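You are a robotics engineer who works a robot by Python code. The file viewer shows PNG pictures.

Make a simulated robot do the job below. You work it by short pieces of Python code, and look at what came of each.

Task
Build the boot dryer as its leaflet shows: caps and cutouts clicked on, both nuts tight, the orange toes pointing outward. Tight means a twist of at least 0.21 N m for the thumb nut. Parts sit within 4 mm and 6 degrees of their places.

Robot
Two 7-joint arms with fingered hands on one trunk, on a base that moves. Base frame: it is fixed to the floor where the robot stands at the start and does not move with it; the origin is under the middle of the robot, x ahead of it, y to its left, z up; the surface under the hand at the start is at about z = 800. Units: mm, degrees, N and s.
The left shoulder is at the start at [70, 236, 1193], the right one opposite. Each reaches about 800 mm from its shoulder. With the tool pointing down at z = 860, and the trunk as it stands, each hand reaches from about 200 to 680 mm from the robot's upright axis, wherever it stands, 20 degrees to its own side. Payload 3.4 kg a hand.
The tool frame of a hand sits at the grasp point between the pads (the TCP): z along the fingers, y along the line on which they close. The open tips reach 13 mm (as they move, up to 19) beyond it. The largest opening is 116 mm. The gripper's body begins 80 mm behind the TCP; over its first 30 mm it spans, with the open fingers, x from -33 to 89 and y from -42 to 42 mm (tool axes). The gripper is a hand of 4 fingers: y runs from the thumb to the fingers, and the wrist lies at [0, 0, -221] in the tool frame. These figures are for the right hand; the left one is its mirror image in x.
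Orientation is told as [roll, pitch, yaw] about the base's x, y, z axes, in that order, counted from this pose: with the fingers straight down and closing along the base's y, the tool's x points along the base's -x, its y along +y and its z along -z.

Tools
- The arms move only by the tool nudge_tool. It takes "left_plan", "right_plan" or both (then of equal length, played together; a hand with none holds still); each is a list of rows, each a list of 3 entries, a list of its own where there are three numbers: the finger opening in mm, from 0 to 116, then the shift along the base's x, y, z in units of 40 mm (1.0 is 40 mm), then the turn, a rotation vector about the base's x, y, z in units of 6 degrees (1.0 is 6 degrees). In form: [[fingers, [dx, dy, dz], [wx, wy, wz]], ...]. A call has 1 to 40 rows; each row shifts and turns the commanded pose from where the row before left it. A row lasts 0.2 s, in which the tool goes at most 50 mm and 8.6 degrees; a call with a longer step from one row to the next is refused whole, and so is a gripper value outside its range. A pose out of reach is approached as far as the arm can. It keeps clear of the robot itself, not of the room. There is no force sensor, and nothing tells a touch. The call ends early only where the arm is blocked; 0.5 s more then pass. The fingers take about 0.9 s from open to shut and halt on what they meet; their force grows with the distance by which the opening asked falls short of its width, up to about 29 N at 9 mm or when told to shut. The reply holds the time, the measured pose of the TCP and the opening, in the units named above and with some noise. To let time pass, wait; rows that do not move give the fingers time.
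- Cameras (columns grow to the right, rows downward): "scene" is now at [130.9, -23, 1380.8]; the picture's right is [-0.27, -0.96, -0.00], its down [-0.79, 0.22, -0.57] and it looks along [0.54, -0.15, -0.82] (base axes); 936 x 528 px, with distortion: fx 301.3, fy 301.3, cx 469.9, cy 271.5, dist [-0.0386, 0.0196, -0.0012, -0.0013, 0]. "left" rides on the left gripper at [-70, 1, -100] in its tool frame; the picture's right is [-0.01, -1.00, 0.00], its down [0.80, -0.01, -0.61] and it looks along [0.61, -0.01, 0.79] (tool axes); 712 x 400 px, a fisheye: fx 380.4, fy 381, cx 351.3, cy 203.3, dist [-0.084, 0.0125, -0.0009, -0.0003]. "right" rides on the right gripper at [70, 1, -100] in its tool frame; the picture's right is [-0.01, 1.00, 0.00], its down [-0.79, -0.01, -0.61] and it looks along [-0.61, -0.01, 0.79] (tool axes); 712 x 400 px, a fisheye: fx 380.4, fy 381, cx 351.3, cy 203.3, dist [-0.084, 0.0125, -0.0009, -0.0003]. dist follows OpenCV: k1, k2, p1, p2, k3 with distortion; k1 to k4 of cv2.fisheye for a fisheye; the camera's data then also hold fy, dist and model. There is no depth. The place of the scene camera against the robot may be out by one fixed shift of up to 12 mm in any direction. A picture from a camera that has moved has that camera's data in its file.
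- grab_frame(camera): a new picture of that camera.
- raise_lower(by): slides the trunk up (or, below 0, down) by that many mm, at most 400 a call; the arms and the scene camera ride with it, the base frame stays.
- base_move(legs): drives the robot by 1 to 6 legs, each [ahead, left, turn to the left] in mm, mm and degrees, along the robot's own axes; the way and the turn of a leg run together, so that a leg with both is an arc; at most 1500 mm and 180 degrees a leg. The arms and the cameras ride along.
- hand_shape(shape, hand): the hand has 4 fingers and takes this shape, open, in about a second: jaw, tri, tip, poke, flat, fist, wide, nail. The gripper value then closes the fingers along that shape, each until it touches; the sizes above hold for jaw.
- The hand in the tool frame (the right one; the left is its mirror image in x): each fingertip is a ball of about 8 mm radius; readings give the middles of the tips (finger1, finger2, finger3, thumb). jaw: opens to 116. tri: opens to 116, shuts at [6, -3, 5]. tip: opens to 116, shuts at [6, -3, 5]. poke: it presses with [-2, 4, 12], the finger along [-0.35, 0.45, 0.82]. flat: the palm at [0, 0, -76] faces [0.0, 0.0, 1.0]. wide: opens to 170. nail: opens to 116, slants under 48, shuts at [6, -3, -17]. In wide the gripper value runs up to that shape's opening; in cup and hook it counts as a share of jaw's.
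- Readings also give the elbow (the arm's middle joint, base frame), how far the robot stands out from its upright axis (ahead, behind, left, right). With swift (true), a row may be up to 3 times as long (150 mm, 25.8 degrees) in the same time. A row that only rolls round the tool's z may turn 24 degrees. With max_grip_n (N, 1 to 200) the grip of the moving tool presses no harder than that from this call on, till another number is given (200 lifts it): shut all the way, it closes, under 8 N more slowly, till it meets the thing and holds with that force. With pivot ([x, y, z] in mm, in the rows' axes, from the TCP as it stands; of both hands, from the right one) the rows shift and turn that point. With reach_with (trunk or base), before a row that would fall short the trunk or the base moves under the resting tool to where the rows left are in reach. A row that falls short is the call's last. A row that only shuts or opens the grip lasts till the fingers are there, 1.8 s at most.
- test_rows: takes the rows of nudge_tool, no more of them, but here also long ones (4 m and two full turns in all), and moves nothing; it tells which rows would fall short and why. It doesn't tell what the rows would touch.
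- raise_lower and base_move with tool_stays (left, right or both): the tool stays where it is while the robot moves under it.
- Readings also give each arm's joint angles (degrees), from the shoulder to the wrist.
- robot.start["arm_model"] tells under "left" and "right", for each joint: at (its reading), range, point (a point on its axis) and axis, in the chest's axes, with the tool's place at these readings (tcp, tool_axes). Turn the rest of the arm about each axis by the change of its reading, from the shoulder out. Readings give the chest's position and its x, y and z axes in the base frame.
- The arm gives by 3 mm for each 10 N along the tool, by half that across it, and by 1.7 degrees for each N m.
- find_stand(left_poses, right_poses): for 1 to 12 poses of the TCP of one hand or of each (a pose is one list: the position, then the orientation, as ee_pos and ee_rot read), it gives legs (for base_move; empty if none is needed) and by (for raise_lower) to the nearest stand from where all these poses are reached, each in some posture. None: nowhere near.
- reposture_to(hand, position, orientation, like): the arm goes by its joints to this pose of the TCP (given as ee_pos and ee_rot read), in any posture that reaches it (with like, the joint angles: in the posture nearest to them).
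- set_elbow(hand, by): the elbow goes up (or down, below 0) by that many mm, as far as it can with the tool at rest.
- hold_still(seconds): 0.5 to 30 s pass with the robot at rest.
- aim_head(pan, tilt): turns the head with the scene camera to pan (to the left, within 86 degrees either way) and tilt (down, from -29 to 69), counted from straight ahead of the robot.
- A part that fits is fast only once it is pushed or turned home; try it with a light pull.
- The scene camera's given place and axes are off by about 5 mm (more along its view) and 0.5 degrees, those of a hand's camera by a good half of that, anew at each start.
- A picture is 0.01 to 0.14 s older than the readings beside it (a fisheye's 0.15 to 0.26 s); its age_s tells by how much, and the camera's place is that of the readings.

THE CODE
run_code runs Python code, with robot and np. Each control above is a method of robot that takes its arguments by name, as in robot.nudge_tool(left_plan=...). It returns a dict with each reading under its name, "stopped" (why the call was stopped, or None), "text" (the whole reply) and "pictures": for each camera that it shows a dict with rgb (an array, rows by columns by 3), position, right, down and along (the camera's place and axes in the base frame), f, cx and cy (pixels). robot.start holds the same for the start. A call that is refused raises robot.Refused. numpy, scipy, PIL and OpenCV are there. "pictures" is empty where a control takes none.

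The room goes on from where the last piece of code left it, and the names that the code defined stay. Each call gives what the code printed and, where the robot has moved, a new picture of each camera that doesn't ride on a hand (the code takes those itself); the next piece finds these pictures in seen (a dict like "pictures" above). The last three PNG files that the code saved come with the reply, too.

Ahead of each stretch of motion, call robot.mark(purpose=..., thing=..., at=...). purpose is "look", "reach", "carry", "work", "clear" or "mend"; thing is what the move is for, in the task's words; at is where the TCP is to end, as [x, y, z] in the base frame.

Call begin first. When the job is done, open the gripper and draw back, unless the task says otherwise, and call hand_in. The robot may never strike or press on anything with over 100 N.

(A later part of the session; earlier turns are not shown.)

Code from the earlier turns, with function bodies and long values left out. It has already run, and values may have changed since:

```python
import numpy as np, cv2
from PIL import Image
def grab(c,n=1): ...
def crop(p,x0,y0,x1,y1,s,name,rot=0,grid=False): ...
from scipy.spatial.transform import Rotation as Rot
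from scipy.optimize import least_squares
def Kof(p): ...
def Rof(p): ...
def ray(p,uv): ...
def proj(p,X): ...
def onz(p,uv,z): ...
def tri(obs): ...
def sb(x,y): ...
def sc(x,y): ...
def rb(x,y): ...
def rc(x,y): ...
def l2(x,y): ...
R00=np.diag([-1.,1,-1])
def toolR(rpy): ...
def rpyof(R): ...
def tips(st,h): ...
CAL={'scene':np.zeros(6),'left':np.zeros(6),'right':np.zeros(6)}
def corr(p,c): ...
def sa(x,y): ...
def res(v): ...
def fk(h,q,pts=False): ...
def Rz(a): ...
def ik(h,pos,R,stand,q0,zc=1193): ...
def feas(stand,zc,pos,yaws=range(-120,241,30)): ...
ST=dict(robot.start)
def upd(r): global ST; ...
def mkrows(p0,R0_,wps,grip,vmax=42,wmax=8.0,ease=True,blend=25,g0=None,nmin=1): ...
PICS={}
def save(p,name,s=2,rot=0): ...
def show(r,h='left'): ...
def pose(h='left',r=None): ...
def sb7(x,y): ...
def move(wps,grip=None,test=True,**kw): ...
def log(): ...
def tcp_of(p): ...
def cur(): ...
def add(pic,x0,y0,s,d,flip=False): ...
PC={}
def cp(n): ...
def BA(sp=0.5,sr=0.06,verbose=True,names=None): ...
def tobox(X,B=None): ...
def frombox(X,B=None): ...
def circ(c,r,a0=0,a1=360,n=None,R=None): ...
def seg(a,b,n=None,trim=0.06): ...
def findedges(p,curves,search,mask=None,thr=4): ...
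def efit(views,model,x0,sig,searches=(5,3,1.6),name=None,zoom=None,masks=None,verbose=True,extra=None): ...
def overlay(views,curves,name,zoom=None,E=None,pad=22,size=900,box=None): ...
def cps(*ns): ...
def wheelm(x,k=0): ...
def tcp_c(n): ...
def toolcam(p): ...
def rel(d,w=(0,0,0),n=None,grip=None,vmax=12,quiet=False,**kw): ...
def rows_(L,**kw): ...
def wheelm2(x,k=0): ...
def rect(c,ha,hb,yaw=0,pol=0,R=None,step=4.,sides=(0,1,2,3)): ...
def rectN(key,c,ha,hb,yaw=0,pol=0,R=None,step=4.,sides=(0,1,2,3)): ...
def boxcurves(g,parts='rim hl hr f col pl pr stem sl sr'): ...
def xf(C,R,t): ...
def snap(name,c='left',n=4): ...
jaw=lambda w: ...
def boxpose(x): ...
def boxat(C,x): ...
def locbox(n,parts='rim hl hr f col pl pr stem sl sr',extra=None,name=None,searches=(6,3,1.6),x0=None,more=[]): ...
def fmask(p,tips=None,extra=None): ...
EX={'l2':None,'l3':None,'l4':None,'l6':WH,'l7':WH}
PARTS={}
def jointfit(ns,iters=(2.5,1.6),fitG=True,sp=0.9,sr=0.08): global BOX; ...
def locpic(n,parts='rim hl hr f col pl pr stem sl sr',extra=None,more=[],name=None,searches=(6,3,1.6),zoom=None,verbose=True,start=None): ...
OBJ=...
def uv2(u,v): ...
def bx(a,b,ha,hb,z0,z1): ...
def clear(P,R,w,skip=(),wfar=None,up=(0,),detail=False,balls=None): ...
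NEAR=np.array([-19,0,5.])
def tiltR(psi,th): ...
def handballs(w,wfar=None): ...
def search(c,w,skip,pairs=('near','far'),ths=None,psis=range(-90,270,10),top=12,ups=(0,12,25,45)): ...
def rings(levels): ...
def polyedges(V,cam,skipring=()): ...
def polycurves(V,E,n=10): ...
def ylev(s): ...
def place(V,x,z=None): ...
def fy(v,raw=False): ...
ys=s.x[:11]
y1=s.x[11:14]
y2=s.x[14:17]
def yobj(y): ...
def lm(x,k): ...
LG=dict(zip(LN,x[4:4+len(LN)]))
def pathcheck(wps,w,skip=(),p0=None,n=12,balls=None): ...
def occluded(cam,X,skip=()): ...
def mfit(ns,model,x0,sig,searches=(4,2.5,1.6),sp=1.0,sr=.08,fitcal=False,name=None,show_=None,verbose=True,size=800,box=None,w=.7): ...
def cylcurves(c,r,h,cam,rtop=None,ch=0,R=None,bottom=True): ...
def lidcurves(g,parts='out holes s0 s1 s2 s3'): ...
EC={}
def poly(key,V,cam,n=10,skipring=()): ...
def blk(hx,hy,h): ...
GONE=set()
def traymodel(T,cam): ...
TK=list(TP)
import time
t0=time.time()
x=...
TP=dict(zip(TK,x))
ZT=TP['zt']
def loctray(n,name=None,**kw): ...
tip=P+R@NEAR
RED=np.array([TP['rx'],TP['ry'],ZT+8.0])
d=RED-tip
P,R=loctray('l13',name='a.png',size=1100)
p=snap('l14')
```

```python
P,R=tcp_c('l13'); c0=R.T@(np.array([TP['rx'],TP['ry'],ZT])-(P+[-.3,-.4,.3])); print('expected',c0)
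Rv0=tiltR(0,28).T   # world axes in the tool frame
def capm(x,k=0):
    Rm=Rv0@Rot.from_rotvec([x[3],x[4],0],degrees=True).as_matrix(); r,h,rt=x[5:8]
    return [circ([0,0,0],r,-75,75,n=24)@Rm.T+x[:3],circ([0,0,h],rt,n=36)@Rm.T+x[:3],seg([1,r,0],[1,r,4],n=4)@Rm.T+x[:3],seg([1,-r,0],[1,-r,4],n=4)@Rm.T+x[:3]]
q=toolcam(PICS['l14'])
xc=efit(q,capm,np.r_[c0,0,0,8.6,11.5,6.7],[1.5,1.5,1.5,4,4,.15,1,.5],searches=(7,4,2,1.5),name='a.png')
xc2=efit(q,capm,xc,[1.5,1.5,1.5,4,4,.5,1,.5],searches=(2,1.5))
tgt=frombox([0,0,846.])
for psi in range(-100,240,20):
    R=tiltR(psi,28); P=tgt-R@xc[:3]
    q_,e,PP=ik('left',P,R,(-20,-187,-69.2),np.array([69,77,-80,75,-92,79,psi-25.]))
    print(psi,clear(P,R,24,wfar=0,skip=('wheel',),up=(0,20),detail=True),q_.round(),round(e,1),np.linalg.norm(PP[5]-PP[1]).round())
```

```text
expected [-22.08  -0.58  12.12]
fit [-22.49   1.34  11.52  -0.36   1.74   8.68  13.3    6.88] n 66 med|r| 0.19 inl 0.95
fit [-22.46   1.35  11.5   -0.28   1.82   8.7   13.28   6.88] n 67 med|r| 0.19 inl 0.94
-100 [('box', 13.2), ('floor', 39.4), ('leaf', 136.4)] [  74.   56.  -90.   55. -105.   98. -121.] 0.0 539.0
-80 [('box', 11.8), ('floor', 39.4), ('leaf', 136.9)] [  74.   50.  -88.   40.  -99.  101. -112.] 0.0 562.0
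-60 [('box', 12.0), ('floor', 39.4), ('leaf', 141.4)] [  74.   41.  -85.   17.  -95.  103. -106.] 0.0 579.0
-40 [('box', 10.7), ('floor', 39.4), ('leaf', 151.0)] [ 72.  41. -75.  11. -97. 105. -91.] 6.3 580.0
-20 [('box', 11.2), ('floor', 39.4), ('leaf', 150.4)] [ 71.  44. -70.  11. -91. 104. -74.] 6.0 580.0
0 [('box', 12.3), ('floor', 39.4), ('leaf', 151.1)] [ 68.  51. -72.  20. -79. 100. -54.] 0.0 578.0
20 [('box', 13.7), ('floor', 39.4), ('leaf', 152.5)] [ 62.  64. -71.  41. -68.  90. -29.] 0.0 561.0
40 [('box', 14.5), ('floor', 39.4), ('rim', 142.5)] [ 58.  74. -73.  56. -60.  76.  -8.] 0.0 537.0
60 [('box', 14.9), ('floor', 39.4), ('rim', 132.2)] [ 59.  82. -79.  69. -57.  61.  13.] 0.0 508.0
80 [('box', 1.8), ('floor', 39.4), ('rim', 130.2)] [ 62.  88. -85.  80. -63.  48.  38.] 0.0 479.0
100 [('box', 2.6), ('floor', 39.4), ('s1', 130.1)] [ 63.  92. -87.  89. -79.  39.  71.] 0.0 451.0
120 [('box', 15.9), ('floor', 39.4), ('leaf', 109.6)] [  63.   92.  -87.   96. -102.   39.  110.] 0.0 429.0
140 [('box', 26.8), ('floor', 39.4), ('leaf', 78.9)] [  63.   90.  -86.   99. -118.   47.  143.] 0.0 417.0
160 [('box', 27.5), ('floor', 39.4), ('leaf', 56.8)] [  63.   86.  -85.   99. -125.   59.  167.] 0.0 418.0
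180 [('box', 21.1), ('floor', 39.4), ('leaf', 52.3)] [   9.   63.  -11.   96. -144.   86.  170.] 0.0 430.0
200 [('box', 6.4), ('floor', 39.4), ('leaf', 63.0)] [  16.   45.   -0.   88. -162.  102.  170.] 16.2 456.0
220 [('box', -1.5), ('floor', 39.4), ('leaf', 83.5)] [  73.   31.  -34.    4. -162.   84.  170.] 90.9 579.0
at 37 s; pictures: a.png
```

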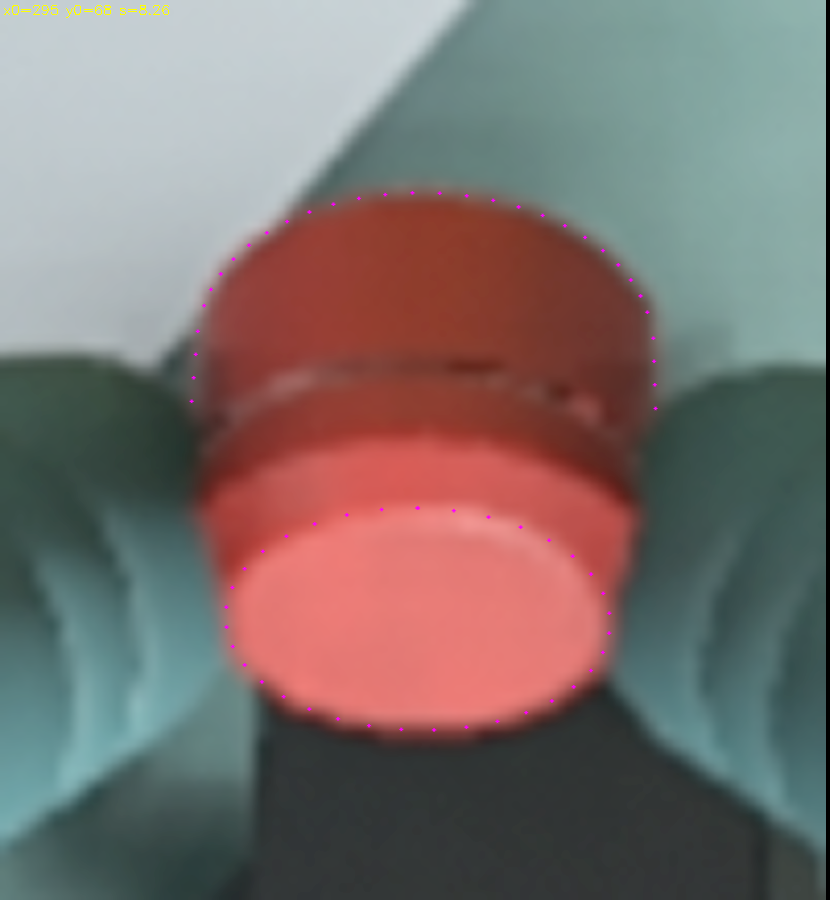

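```python
GONE.add('red'); OBJ.pop('red'); NEAR=np.array([-19,.5,5.]); FAR=np.array([19,.5,5.])
Rp=tiltR(45,27); Pp=frombox([0,0,863.])-Rp@xc[:3]
wps=[((640,-110,935),tiltR(25,27.5)),((635,-350,940),tiltR(42,27)),(Pp+[0,0,25],Rp),(Pp,Rp)]
print(pathcheck(wps,14))
move(wps,vmax=40,blend=30)
p=snap('l15'); CAPX=np.vstack([circ([0,0,0],9)@Rv0.T+xc[:3],circ([0,0,14],9)@Rv0.T+xc[:3]]); EX['l15']=CAPX
P,R=locpic('l15',parts='rim hl hr f pl pr stem sl sr',extra=CAPX,more=[(circ([0,0,845.8],27.65),0),(circ([0,0,845.8],19.75),0)],name='a.png')
xc3=efit(toolcam(p),capm,xc,[1,1,1,3,3,.01,.01,.01],searches=(4,2,1.5)); print('cap bottom in box',tobox(P+R@xc3[:3]),tobox(P+R@xc[:3]))
crop(p,280,30,420,170,7,'b.png')
```

```text
([('wheel', 16.4), ('box', 23.4), ('floor', 56.4)], array([ 628., -431.,  883.]))
t 40.3 stop None |pos [628.3, -433.2, 882.6] rot [0.0, 27.1, 45.0] w 11.8 
  q [78.5, 78.0, -98.3, 62.3, -54.2, 70.3, -2.3] elb [496.4, -150.3, 1173.0] chest [-19.5, -186.9, 1193.7]
  rows 12 cam-based tcp [ 629.4  -433.6   882.57] [-0.1  27.06 44.94] err [ 1.02 -2.72 -0.9 ]
l15 pc [-1.25 -0.87  0.51  0.05 -0.41 -0.05] n 248 med 0.37 tcp in box [ -3.14 -15.86 881.48] [ 0.15 27.02 44.7 ]
fit [-22.49   1.08  11.43  -1.27   2.77   8.68  13.3    6.88] n 67 med|r| 0.28 inl 0.96
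cap bottom in box [  0.42  -1.41 861.08] [  0.16  -1.36 861.01]
at 40 s; pictures: scene, a.png, b.png
```

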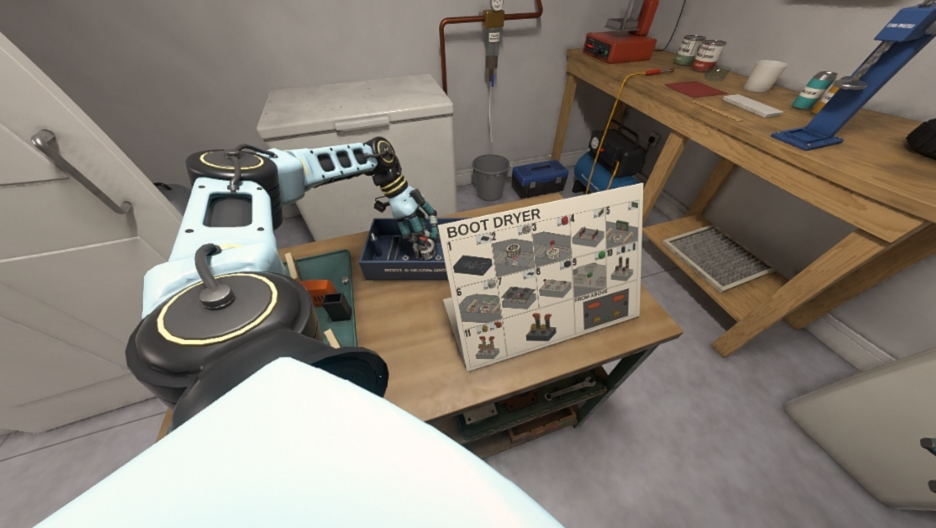

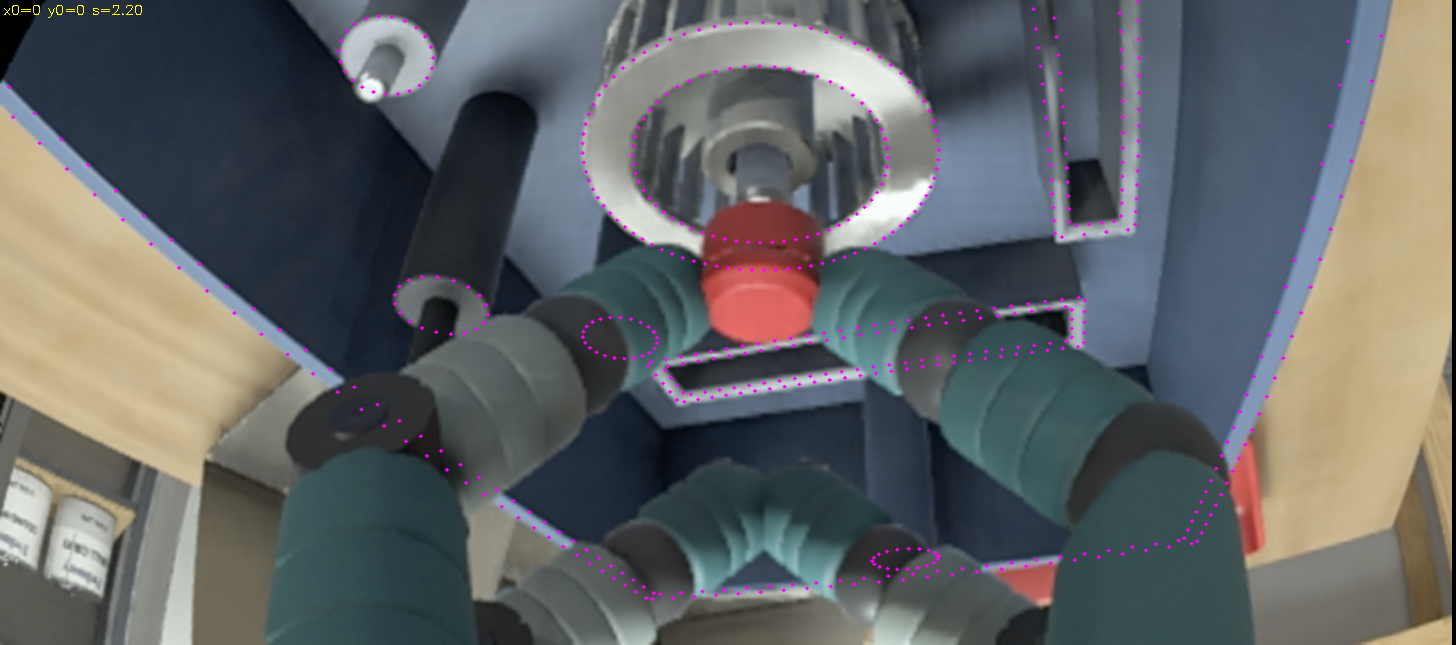

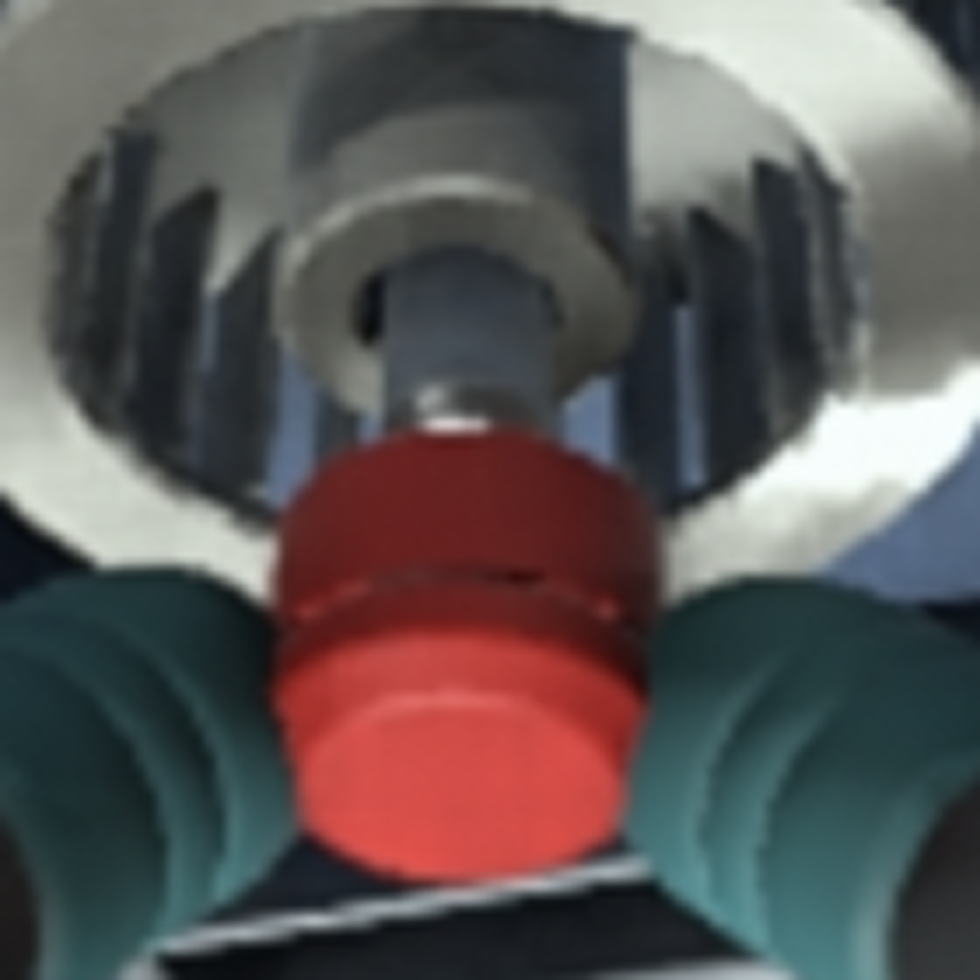

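```python
for n in ('l8','l9','l10','l15'): PARTS[n]='rim hl hr f pl pr stem sl sr'
calold=CAL['left'].copy()
g,cal,B,pc,cur_=jointfit(['l2','l3','l4','l6','l7','l9','l10','l15'])
G=g;CAL['left']=cal;BOX=B
for n in PC:
    if PICS[n]['cam']=='left': PC[n]=PC[n]-(cal-calold)
PC.update(pc)
P,R=tcp_c('l15')
xc3=efit(toolcam(PICS['l15']),capm,xc,[1,1,1,3,3,.01,.01,.01],searches=(4,2,1.5)); print('cap bottom in box',tobox(P+R@xc3[:3]),rpyof(R))
overlay([cp('l15')],[[circ(frombox([0,0,853.5]),3.7),circ(frombox([0,0,845.8]),8.75),circ(frombox([0,0,845.8]),3.7),circ(frombox([0,0,854.7]),2.5)]+[c@R.T+P for c in capm(xc3)]],'a.png')
```

```text
l2 [-0.05 -0.   -0.19  0.05 -0.04  0.02] med 0.22 627
l3 [ 1.14  0.23 -0.59 -0.01  0.07  0.02] med 0.27 526
l4 [ 0.24  0.75 -1.24 -0.01  0.03 -0.01] med 0.32 303
l6 [-1.54  0.02  0.81  0.    0.03  0.01] med 0.26 275
l7 [-0.12 -0.64 -0.26 -0.03 -0.09  0.01] med 0.3 315
l9 [-0.18 -0.43  0.82 -0.01  0.02 -0.07] med 0.39 300
l10 [ 0.53 -0.01 -0.03  0.11 -0.04 -0.01] med 0.22 320
l15 [-1.04 -0.44  0.09 -0.04 -0.    0.  ] med 0.3 169
cal [ 1.3  -2.45 -0.1  -0.04  0.2  -0.31] BOX [ 639.28 -419.71    0.    -27.16]
{'A': 84.9, 'B': 144.7, 'wall': 5.1, 'ztop': 869.6, 'hb': 81.9, 'ha': 53.6, 'hw': 10.6, 'sw': 3.2, 'zs': 831.0, 'fa': 55.9, 'fw': 8.7, 'fb': 48.4, 'rc': 11.7, 'zc': 817.0, 'pa': -44.9, 'pb': 41.8, 'rp': 7.9, 'zp': 843.8, 'sa': -57.8, 'rs': 8.8, 'zst': 859.7, 'stb': 125.7, 'rst': 8.9, 'zstud': 869.7}
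fit [-23.69   1.42  11.61  -1.15   2.72   8.68  13.3    6.88] n 68 med|r| 0.27 inl 0.91
cap bottom in box [  0.1   -1.03 861.08] [-0.1  27.1  44.93]
at 40 s; pictures: a.png
```

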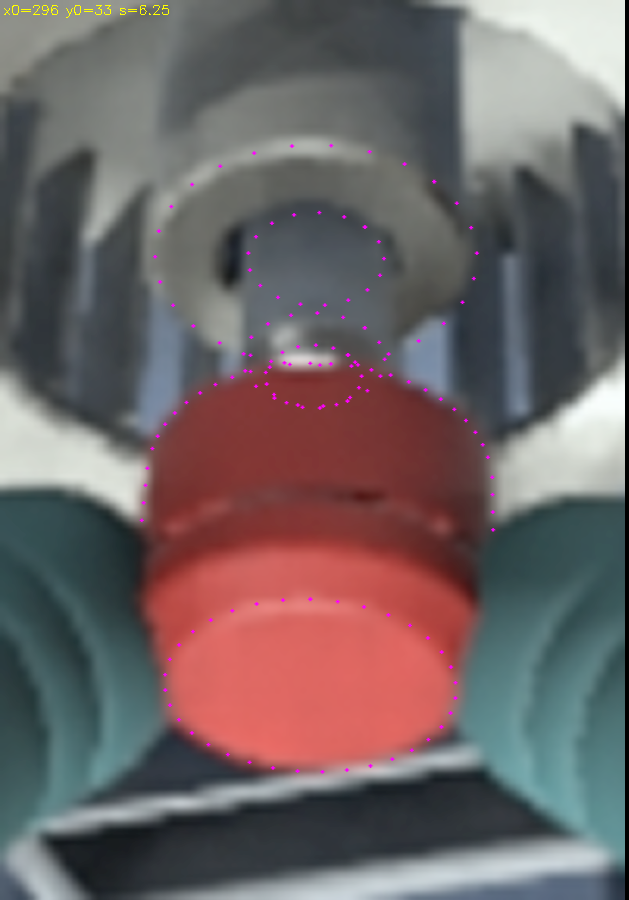

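```python
new=np.r_[1.2,-1.4,0.45,CAL['left'][3:]]
for n in PC:
    if PICS[n]['cam']=='left': PC[n]=PC[n]-(new-CAL['left'])
CAL['left']=new
xc3=efit(toolcam(PICS['l15']),capm,xc,[1,1,1,3,3,.01,.01,.01],searches=(4,2,1.5))
P,R=tcp_c('l15'); e=tobox(P+R@xc3[:3]); print(e); d=Rz(BOX[3])@(-e*[1,1,0])
rows_([(0,(d[0],d[1],-3),(0,0,0),1),(0,(0,0,-8),(0,0,0),3)],max_grip_n=24)
WM=[(circ([0,0,845.8],27.65),0),(circ([0,0,845.8],19.75),0)]
def capstate(n,x0):
    p=snap(n); EX[n]=CAPX; P,R=locpic(n,parts='rim hl hr f pl pr stem sl sr',extra=CAPX,more=WM)
    x=efit(toolcam(p),capm,x0,[1,1,1,3,3,.01,.01,.01],searches=(6,3,1.5)); print('cap bottom in box',tobox(P+R@x[:3]),ST['left_fingertips']); return x
xc4=capstate('l16',xc3); crop(PICS['l16'],260,30,440,190,6,'b.png')
```

```text
fit [-22.5    1.52  11.44  -1.19   2.75   8.68  13.3    6.88] n 67 med|r| 0.28 inl 0.93
[  0.08  -1.05 861.06]
t 41.6 stop None |pos [629.2, -431.5, 872.5] rot [-0.1, 27.0, 45.0] w 10.3 
  q [77.0, 77.6, -98.5, 61.6, -53.2, 69.0, -3.6] elb [498.1, -149.9, 1170.9] chest [-19.2, -187.2, 1193.7]
  cam tcp [ 628.29 -431.58  871.02] [-0.05 27.15 44.92]
l16 pc [ 0.51 -0.23 -1.58  0.2   0.01  0.05] n 261 med 0.36 tcp in box [ -3.33 -14.09 871.12] [-0.1  26.95 44.89]
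fit [-22.83   1.57  11.71   0.5    2.09   8.68  13.3    6.89] n 65 med|r| 0.18 inl 0.83
cap bottom in box [ -0.17   0.7  850.34] [[-19.4, 15.0, 4.3], [19.6, 5.4, 1.8], [18.9, -6.5, 2.3], [-18.3, -13.9, 5.1]]
at 42 s; pictures: scene, b.png
```

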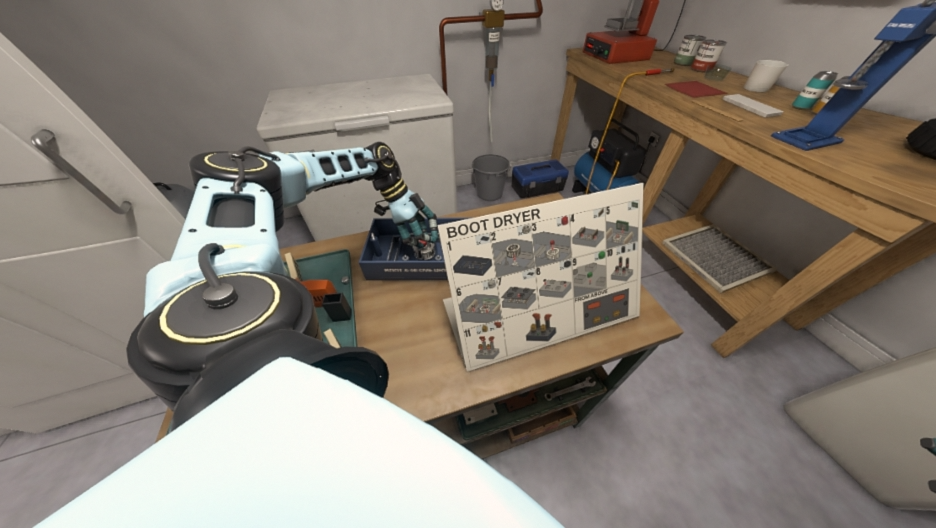

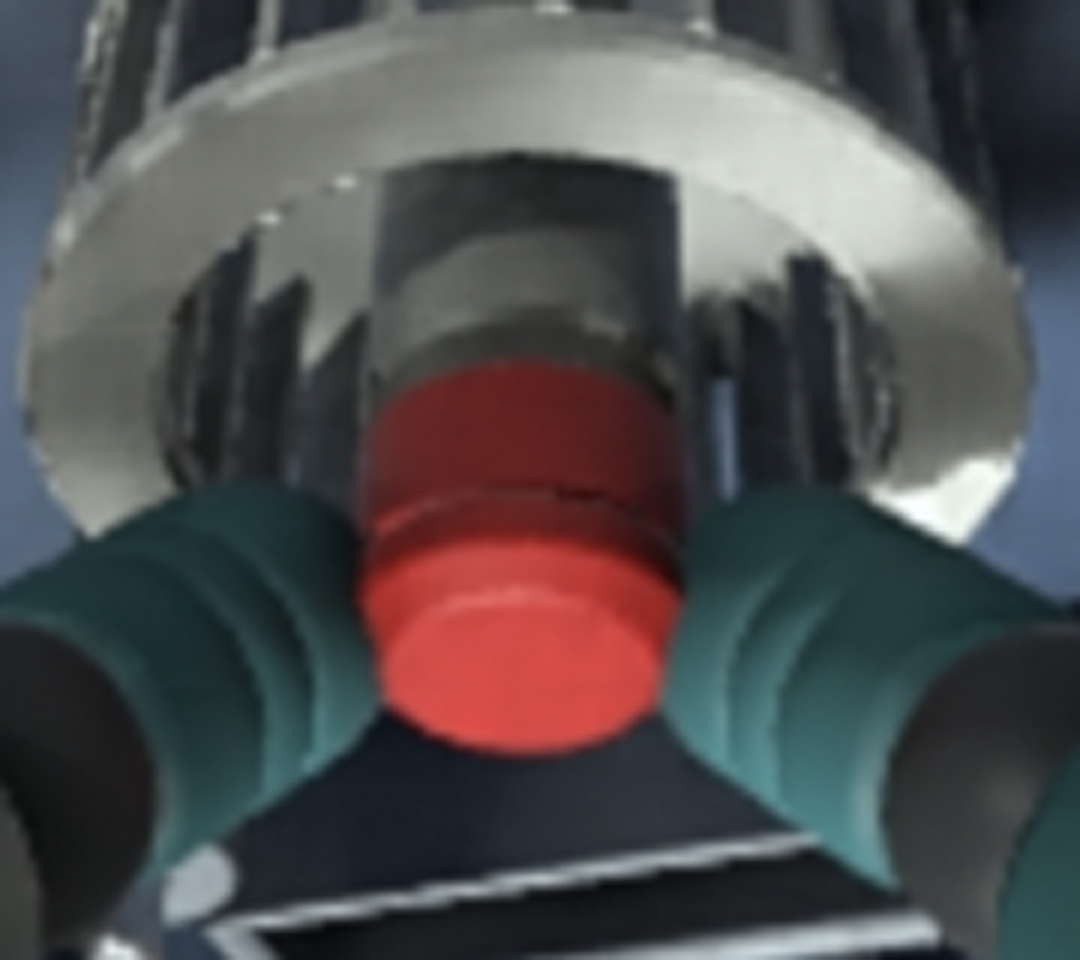

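```python
robot.mark(purpose='work',thing='red cap',at=[629,-432,866])
d=Rz(BOX[3])@np.array([0,-.4,0])
rows_([(0,(d[0],d[1],-4),(0,0,0),2),(0,(0,0,-5),(0,0,0),3)])
xc5=capstate('l17',xc4); crop(PICS['l17'],260,30,440,190,6,'b.png')
```

```text
t 42.8 stop None |pos [629.5, -431.3, 867.2] rot [-0.3, 27.0, 44.9] w 12.0 
  q [76.1, 76.7, -98.6, 60.4, -52.6, 68.4, -4.3] elb [498.9, -153.5, 1169.6] chest [-19.7, -186.3, 1193.7]
  cam tcp [ 629.5  -431.96  866.55] [-0.31 26.88 44.84]
l17 pc [-0.21 -0.27 -0.89  0.07 -0.    0.1 ] n 261 med 0.36 tcp in box [ -3.01 -14.36 866.56] [-0.41 26.81 44.75]
fit [-21.82   1.84   8.13  -1.12  15.18   8.68  13.3    6.89] n 49 med|r| 0.33 inl 0.84
cap bottom in box [  0.2    1.22 849.45] [[-18.7, 14.8, 3.4], [18.4, 4.9, 0.7], [19.1, -4.6, 0.8], [-17.7, -11.7, 3.0]]
at 43 s; pictures: scene, b.png
```

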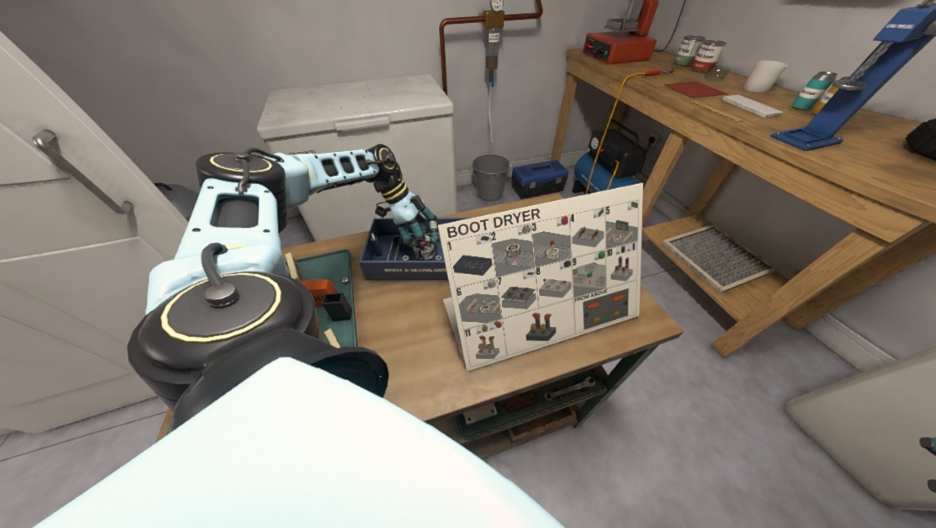

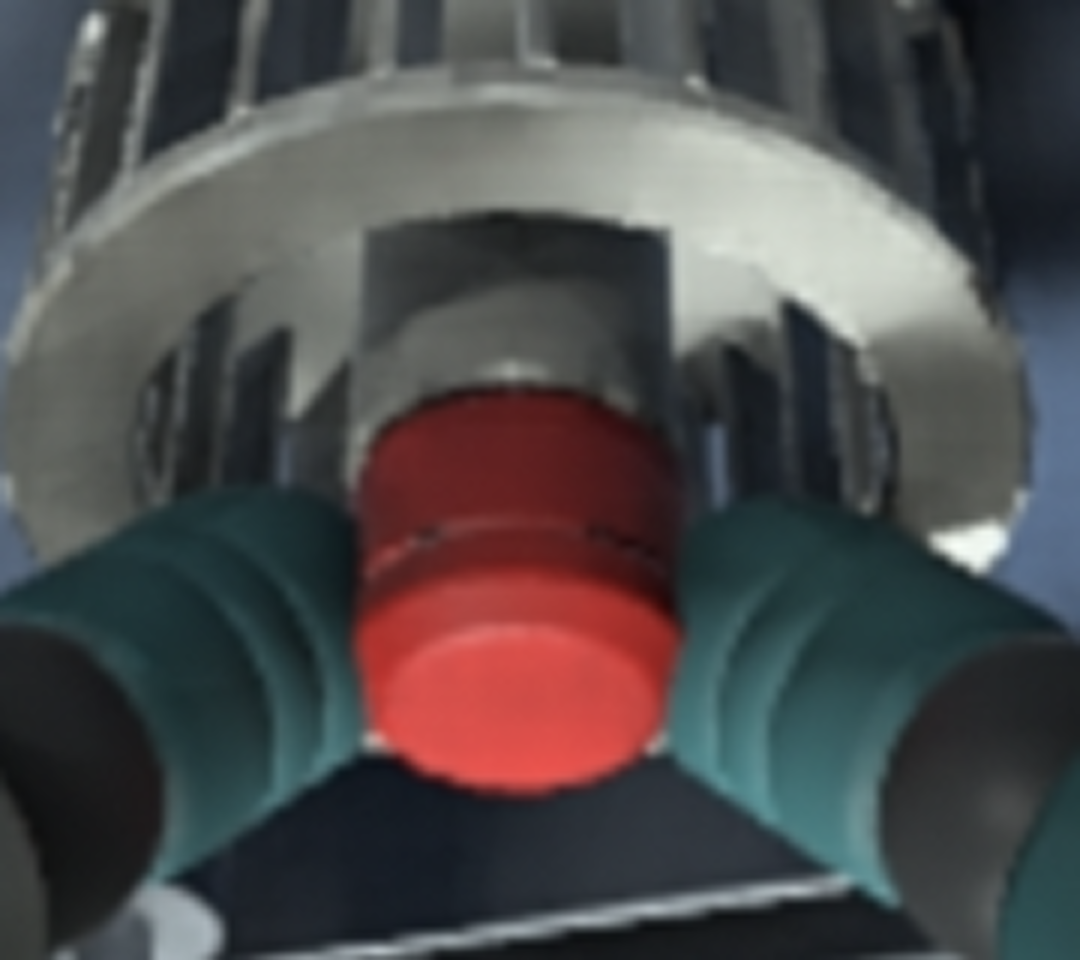

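```python
def capworld(n,name=None):
    def m(x,k=0):
        Rm=Rz(45)@Rot.from_rotvec([x[3],x[4],0],degrees=True).as_matrix()
        return [circ([0,0,0],8.68,-75,75,n=24)@Rm.T+x[:3],circ([0,0,13.3],6.88,n=36)@Rm.T+x[:3],seg([1,8.68,0],[1,8.68,4],n=4)@Rm.T+x[:3],seg([1,-8.68,0],[1,-8.68,4],n=4)@Rm.T+x[:3]]
    best=None
    for z in (847,850):
        x=efit(cps(n),m,np.r_[BOX[:2],z,0,0],[.3,.3,3,1,1],searches=(5,3,1.5),name=name); print('  ',tobox(x[:3]))
capworld('l17')
rows_([(0,(0,0,4.5),(0,0,0),2),(0,(0,0,3),(0,0,0),2)])
p=snap('l18'); P,R=locpic('l18',parts='rim hl hr f pl pr stem sl sr',extra=CAPX,more=WM); capworld('l18'); crop(p,260,30,440,190,6,'b.png')
```

```text
fit [ 641.9  -417.04  850.08    0.1     0.14] n 62 med|r| 0.3 inl 0.76
   [  1.12   3.57 850.08]
fit [ 639.62 -419.51  848.06    0.25    1.8 ] n 58 med|r| 0.25 inl 0.81
   [  0.21   0.33 848.06]
t 44.3 stop None |pos [628.3, -431.0, 867.8] rot [0.1, 27.1, 45.1] w 11.5 
  q [76.3, 77.2, -98.3, 61.2, -52.9, 68.8, -3.9] elb [496.2, -153.3, 1168.7] chest [-18.3, -187.7, 1193.9]
  cam tcp [ 628.32 -431.3   868.26] [-0.01 27.12 45.04]
l18 pc [ 0.61 -1.35 -0.91  0.15 -0.01  0.21] n 261 med 0.32 tcp in box [ -3.43 -14.01 867.15] [-0.22 26.96 44.84]
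fit [ 641.85 -417.1   850.1    -0.09    0.29] n 62 med|r| 0.31 inl 0.81
   [  1.09   3.49 850.1 ]
fit [ 639.77 -419.24  848.33   -0.02    1.82] n 65 med|r| 0.36 inl 0.74
   [  0.23   0.64 848.33]
at 44 s; pictures: scene, b.png
```

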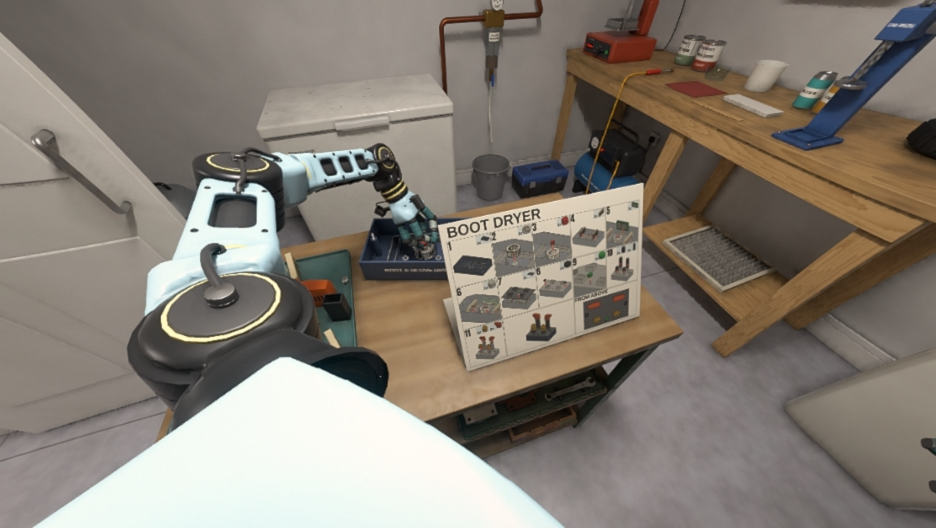

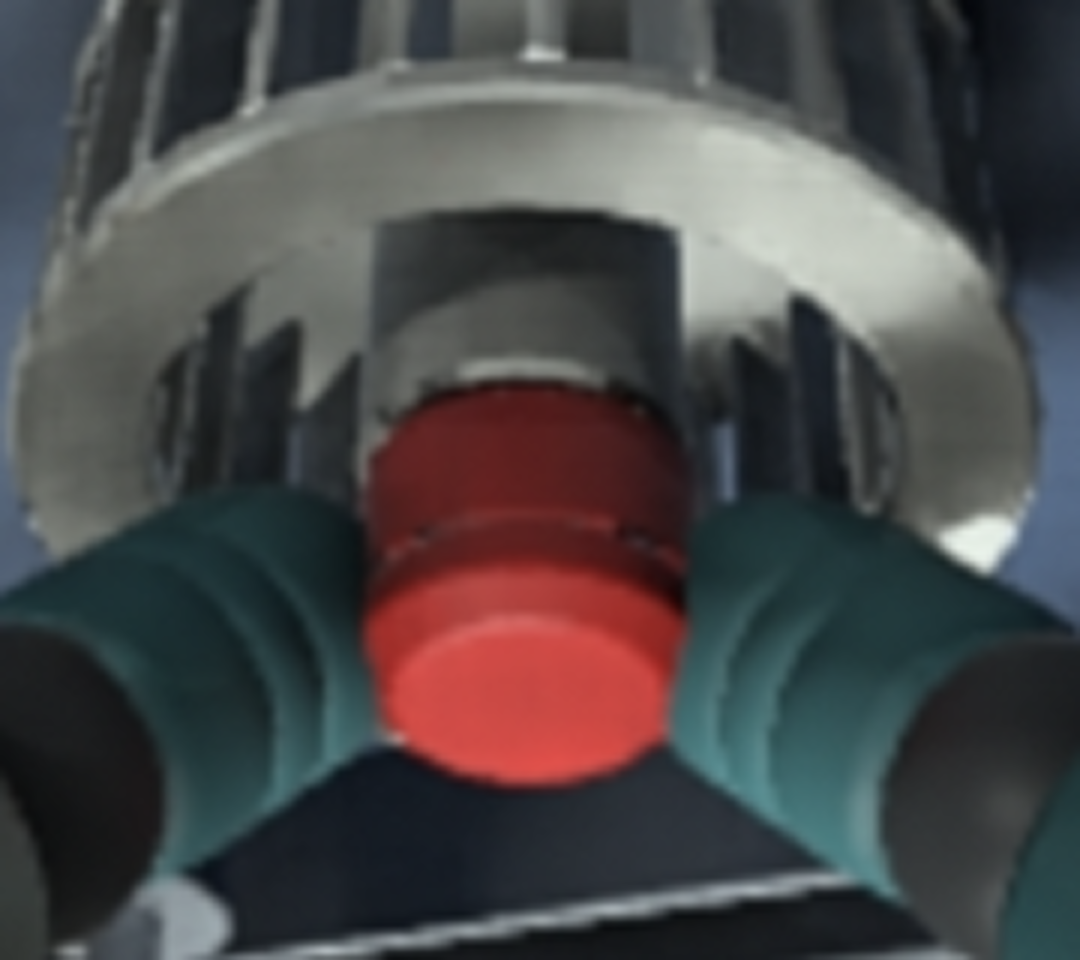

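```python
OBJ['wheel'].append(bx(0,0,8.5,8.5,846,861))
robot.mark(purpose='clear',thing='red cap',at=[629,-431,900])
rows_([(27,(0,0,-1.5),(0,0,0),2),(27,(0,0,14),(0,0,0),1)],max_grip_n=200)
robot.mark(purpose='reach',thing='heater',at=[TP['h2x'],TP['h2y'],851])
Rg=toolR([0,0,TP['h2w']]); Pg=np.array([TP['h2x'],TP['h2y'],851.5])-Rg@[0,.5,0]
print(clear(Pg,Rg,28,skip=('h2',),up=(0,20,40),detail=True))
wps=[((635,-425,935),tiltR(42,24)),((700,-180,945),tiltR(10,4)),(Pg+[0,0,70],Rg),(Pg+[0,0,35],Rg)]
print(pathcheck(wps,28))
move(wps,grip=28,blend=30)
p=snap('l19'); P,R=loctray('l19',name='a.png',size=1000)
```

```text
t 46.0 stop None |pos [628.4, -432.0, 882.1] rot [-0.1, 27.0, 44.9] w 26.5 
  q [77.8, 78.0, -97.6, 62.1, -54.3, 70.2, -2.4] elb [496.9, -148.7, 1172.0] chest [-18.9, -187.2, 1193.7]
  cam tcp [ 628.79 -431.49  881.04] [ 0.03 27.03 45.02]
[('y2', 6.7), ('floor', 32.5), ('fi', 36.5)]
([('wheel', 8.6), ('box', 21.6), ('floor', 58.9)], array([ 629., -431.,  886.]))
t 49.1 stop None |pos [710.5, -100.7, 886.8] rot [-0.1, 0.0, 4.0] w 26.9 
  q [86.5, 114.3, -104.1, 73.9, -83.7, 73.9, -58.6] elb [436.8, 6.9, 1187.6] chest [-19.9, -186.5, 1191.6]
  rows 12 cam-based tcp [ 710.97 -100.31  886.67] [0.1  0.08 4.05] err [-0.67  0.04  0.17]
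l19 [ 0.63  0.56  1.25 -0.09  0.01  0.08] n 402 med 0.31
  tcp [ 709.66 -101.07  886.12] [0.04 0.17 3.99]
at 49 s; pictures: scene, a.png
```

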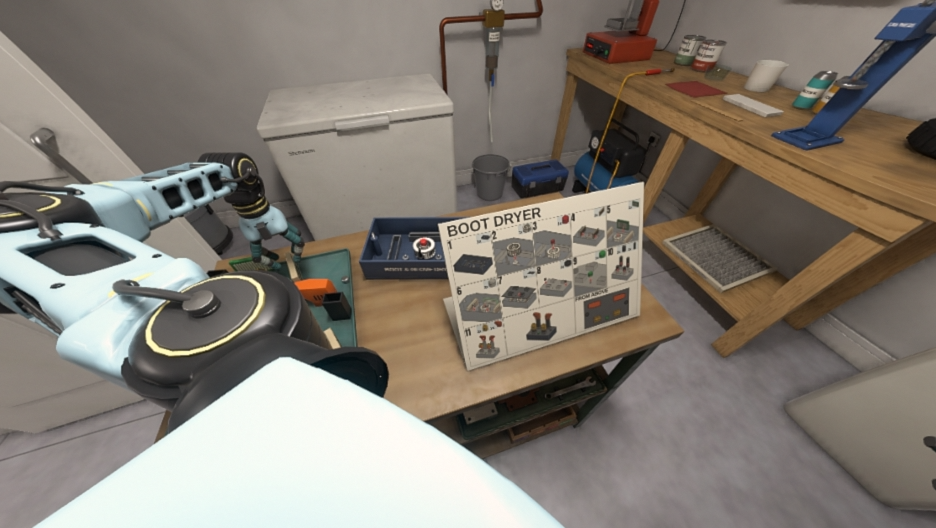

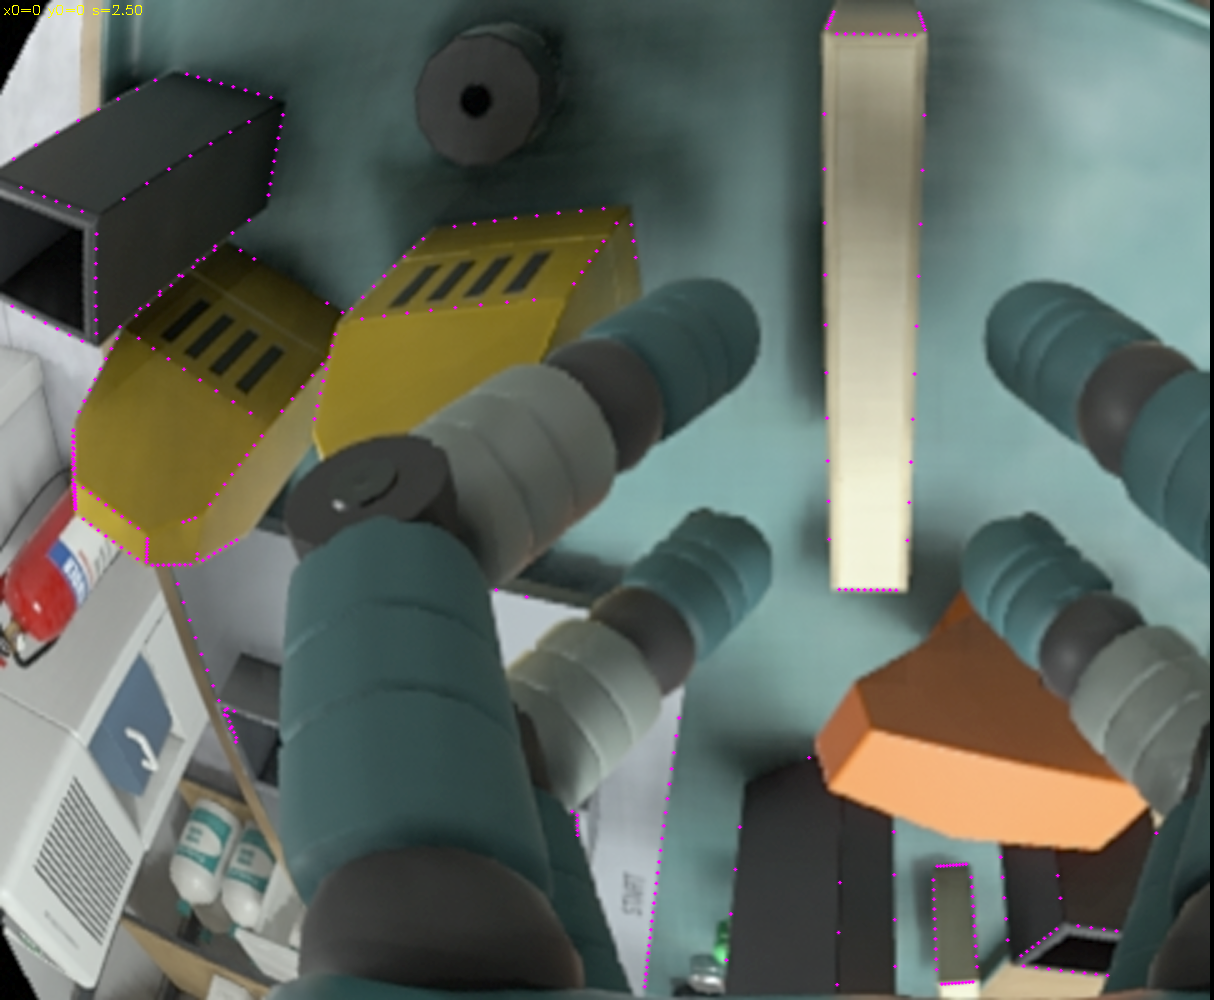

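```python
d=Pg-P; print(d)
rows_([(28,(d[0],d[1],-14),(0,0,0),1),(28,(0,0,d[2]+14),(0,0,0),2),(0,(0,0,0),(0,0,0),1)],max_grip_n=20)
print(ST['left_fingertips'])
RT=R00.copy()  # world axes in the tool frame when vertical at yaw 0
def inhand(V,x):
    "x: position in the tool frame, then rotation vector about the part's own axes"
    return V@(RT@Rot.from_rotvec(x[3:6],degrees=True).as_matrix()).T+x[:3]
def fitblk(n,dims,x0,sig=(2,1.5,2,1.5,1.5,1.5),name=None,searches=(7,3,1.5),key=None,V0=None,skipring=()):
    q=toolcam(PICS[n]); V0=blk(*dims) if V0 is None else V0; E=polyedges(inhand(V0,np.array(x0,float)),q['position'],skipring)
    return efit(q,lambda x,k:polycurves(inhand(V0,x),E,n=20),x0,sig,searches=searches,masks=[fmask(q)],name=name)
HD=(TP['hl'],TP['ht'],TP['hh'])
p=snap('l20'); xh=fitblk('l20',HD,[0,.5,851.5-ZT,0,0,0],name='b.png')
robot.mark(purpose='carry',thing='heater',at=list(frombox([0,-G['hb'],853])))
GONE.add('h2'); OBJ.pop('h2')
Rp=toolR([0,0,BOX[3]]); Pp=frombox([0,-G['hb'],831+7])-Rp@xh[:3]; print(Pp)
wps=[((711,-100,925),None),((690,-230,950),(0,0,-12)),(np.r_[Pp[:2],950],Rp),(Pp,Rp)]
move(wps,blend=24)
p=snap('l21'); xh=fitblk('l21',HD,xh); EX['l21']=inhand(blk(*HD),xh).reshape(-1,3)
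P,R=locpic('l21',parts='rim hl hr f pl pr stem sl sr',extra=EX['l21'],more=WM,name='a.png')
def partinbox(P,R,x):
    Rw=Rz(BOX[3]).T@R@RT@Rot.from_rotvec(x[3:6],degrees=True).as_matrix()
    return tobox(P+R@x[:3]),Rot.from_matrix(Rw).as_rotvec(degrees=True)
print(partinbox(P,R,xh))
```

```text
[  1.98   0.73 -34.62]
t 51.6 stop None |pos [714.7, -99.6, 852.8] rot [0.0, 0.0, 4.0] w 11.5 
  q [86.8, 111.1, -111.2, 70.0, -80.1, 67.8, -60.2] elb [446.1, -0.8, 1183.7] chest [-19.4, -186.5, 1191.6]
  cam tcp [713.12 -99.31 852.43] [0.05 0.2  4.04]
[[-19.1, 12.0, 3.7], [19.3, 12.9, 3.7], [18.9, -11.8, 4.7], [-17.7, -10.1, 4.7]]
fit [ 0.73  0.81 44.35 -0.16 -0.44  1.69] n 112 med|r| 0.13 inl 0.89
[ 602.17 -493.64  882.35]
t 55.3 stop None |pos [602.0, -495.9, 882.5] rot [-0.3, -0.2, -27.0] w 11.6 
  q [80.1, 64.8, -92.2, 70.7, -90.4, 77.5, -41.9] elb [492.3, -213.1, 1167.2] chest [-18.7, -186.9, 1193.6]
  rows 15 cam-based tcp [ 600.23 -495.84  881.25] [ -0.18  -0.33 -26.96] err [-1.94 -2.2  -1.1 ]
fit [-2.34  0.59 41.54 -0.8  -2.5   1.76] n 105 med|r| 0.14 inl 0.89
l21 pc [-0.75 -1.39 -2.67 -0.03  0.02  0.07] n 372 med 0.35 tcp in box [  2.67 -84.82 882.58] [ -0.24  -0.3  -27.01]
(array([  5.23, -84.4 , 841.05]), array([-1.04, -2.8 ,  1.91]))
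at 55 s; pictures: scene, b.png, a.png
```

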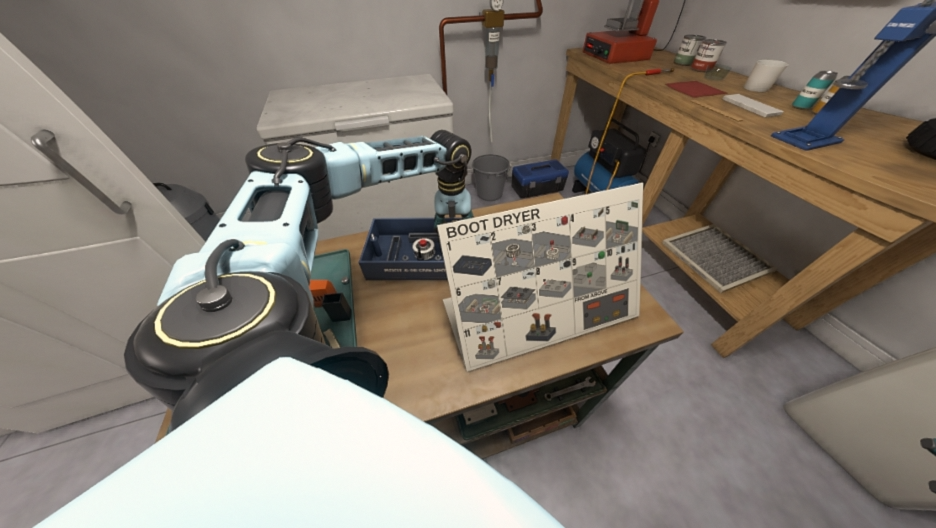

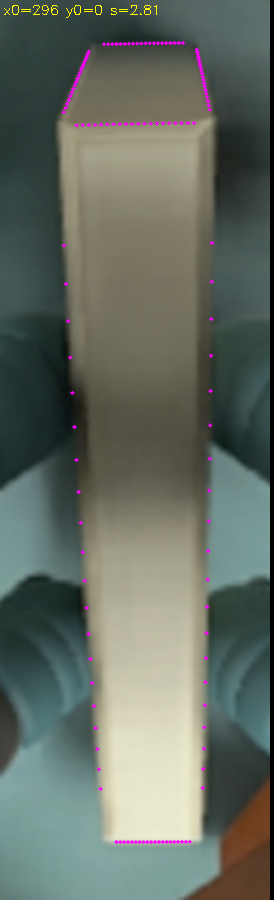

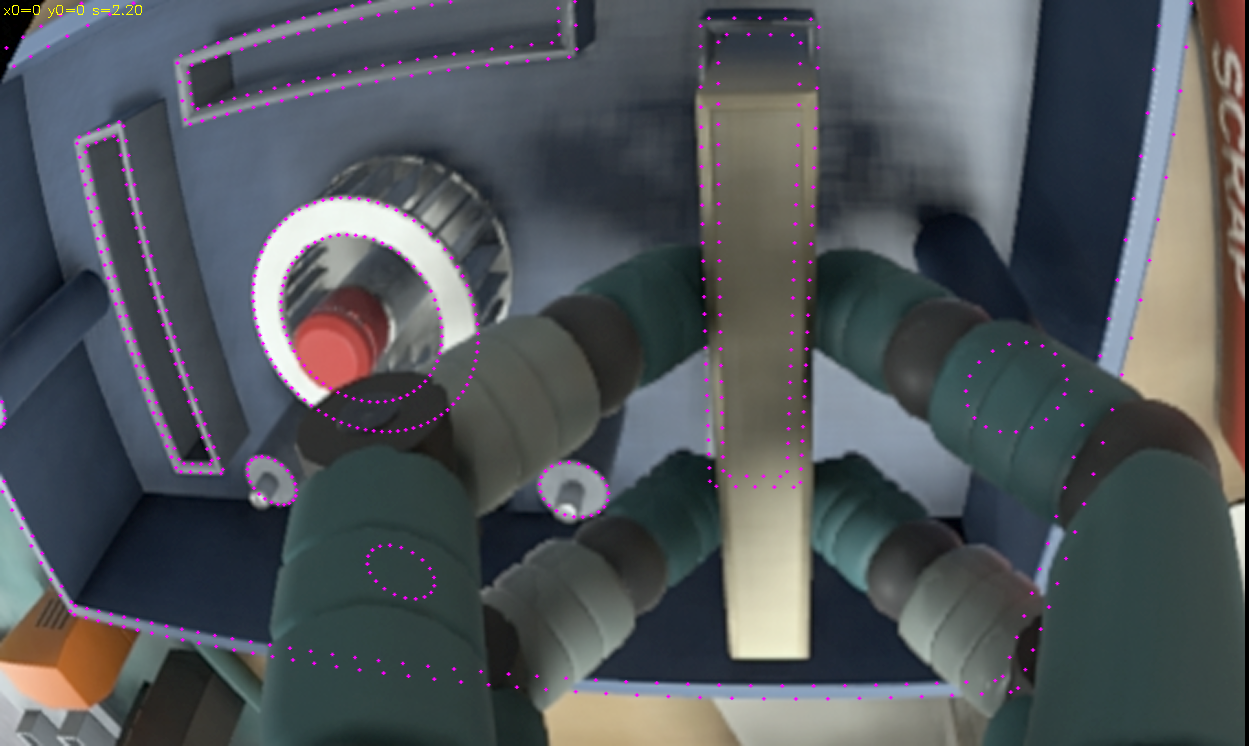

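```python
def pair(ns,box,s,name,gamma=.7):
    ims=[(255*(cv2.resize(PICS[n]['rgb'][box[1]:box[3],box[0]:box[2]],None,fx=s,fy=s,interpolation=cv2.INTER_CUBIC)/255.)**gamma).astype(np.uint8) for n in ns]
    Image.fromarray(np.hstack(ims)).save(name)
pair(['l20','l21'],(300,0,390,70),10,'a.png'); pair(['l20','l21'],(300,270,390,315),10,'b.png')
```

```text
at 55 s; pictures: a.png, b.png
```

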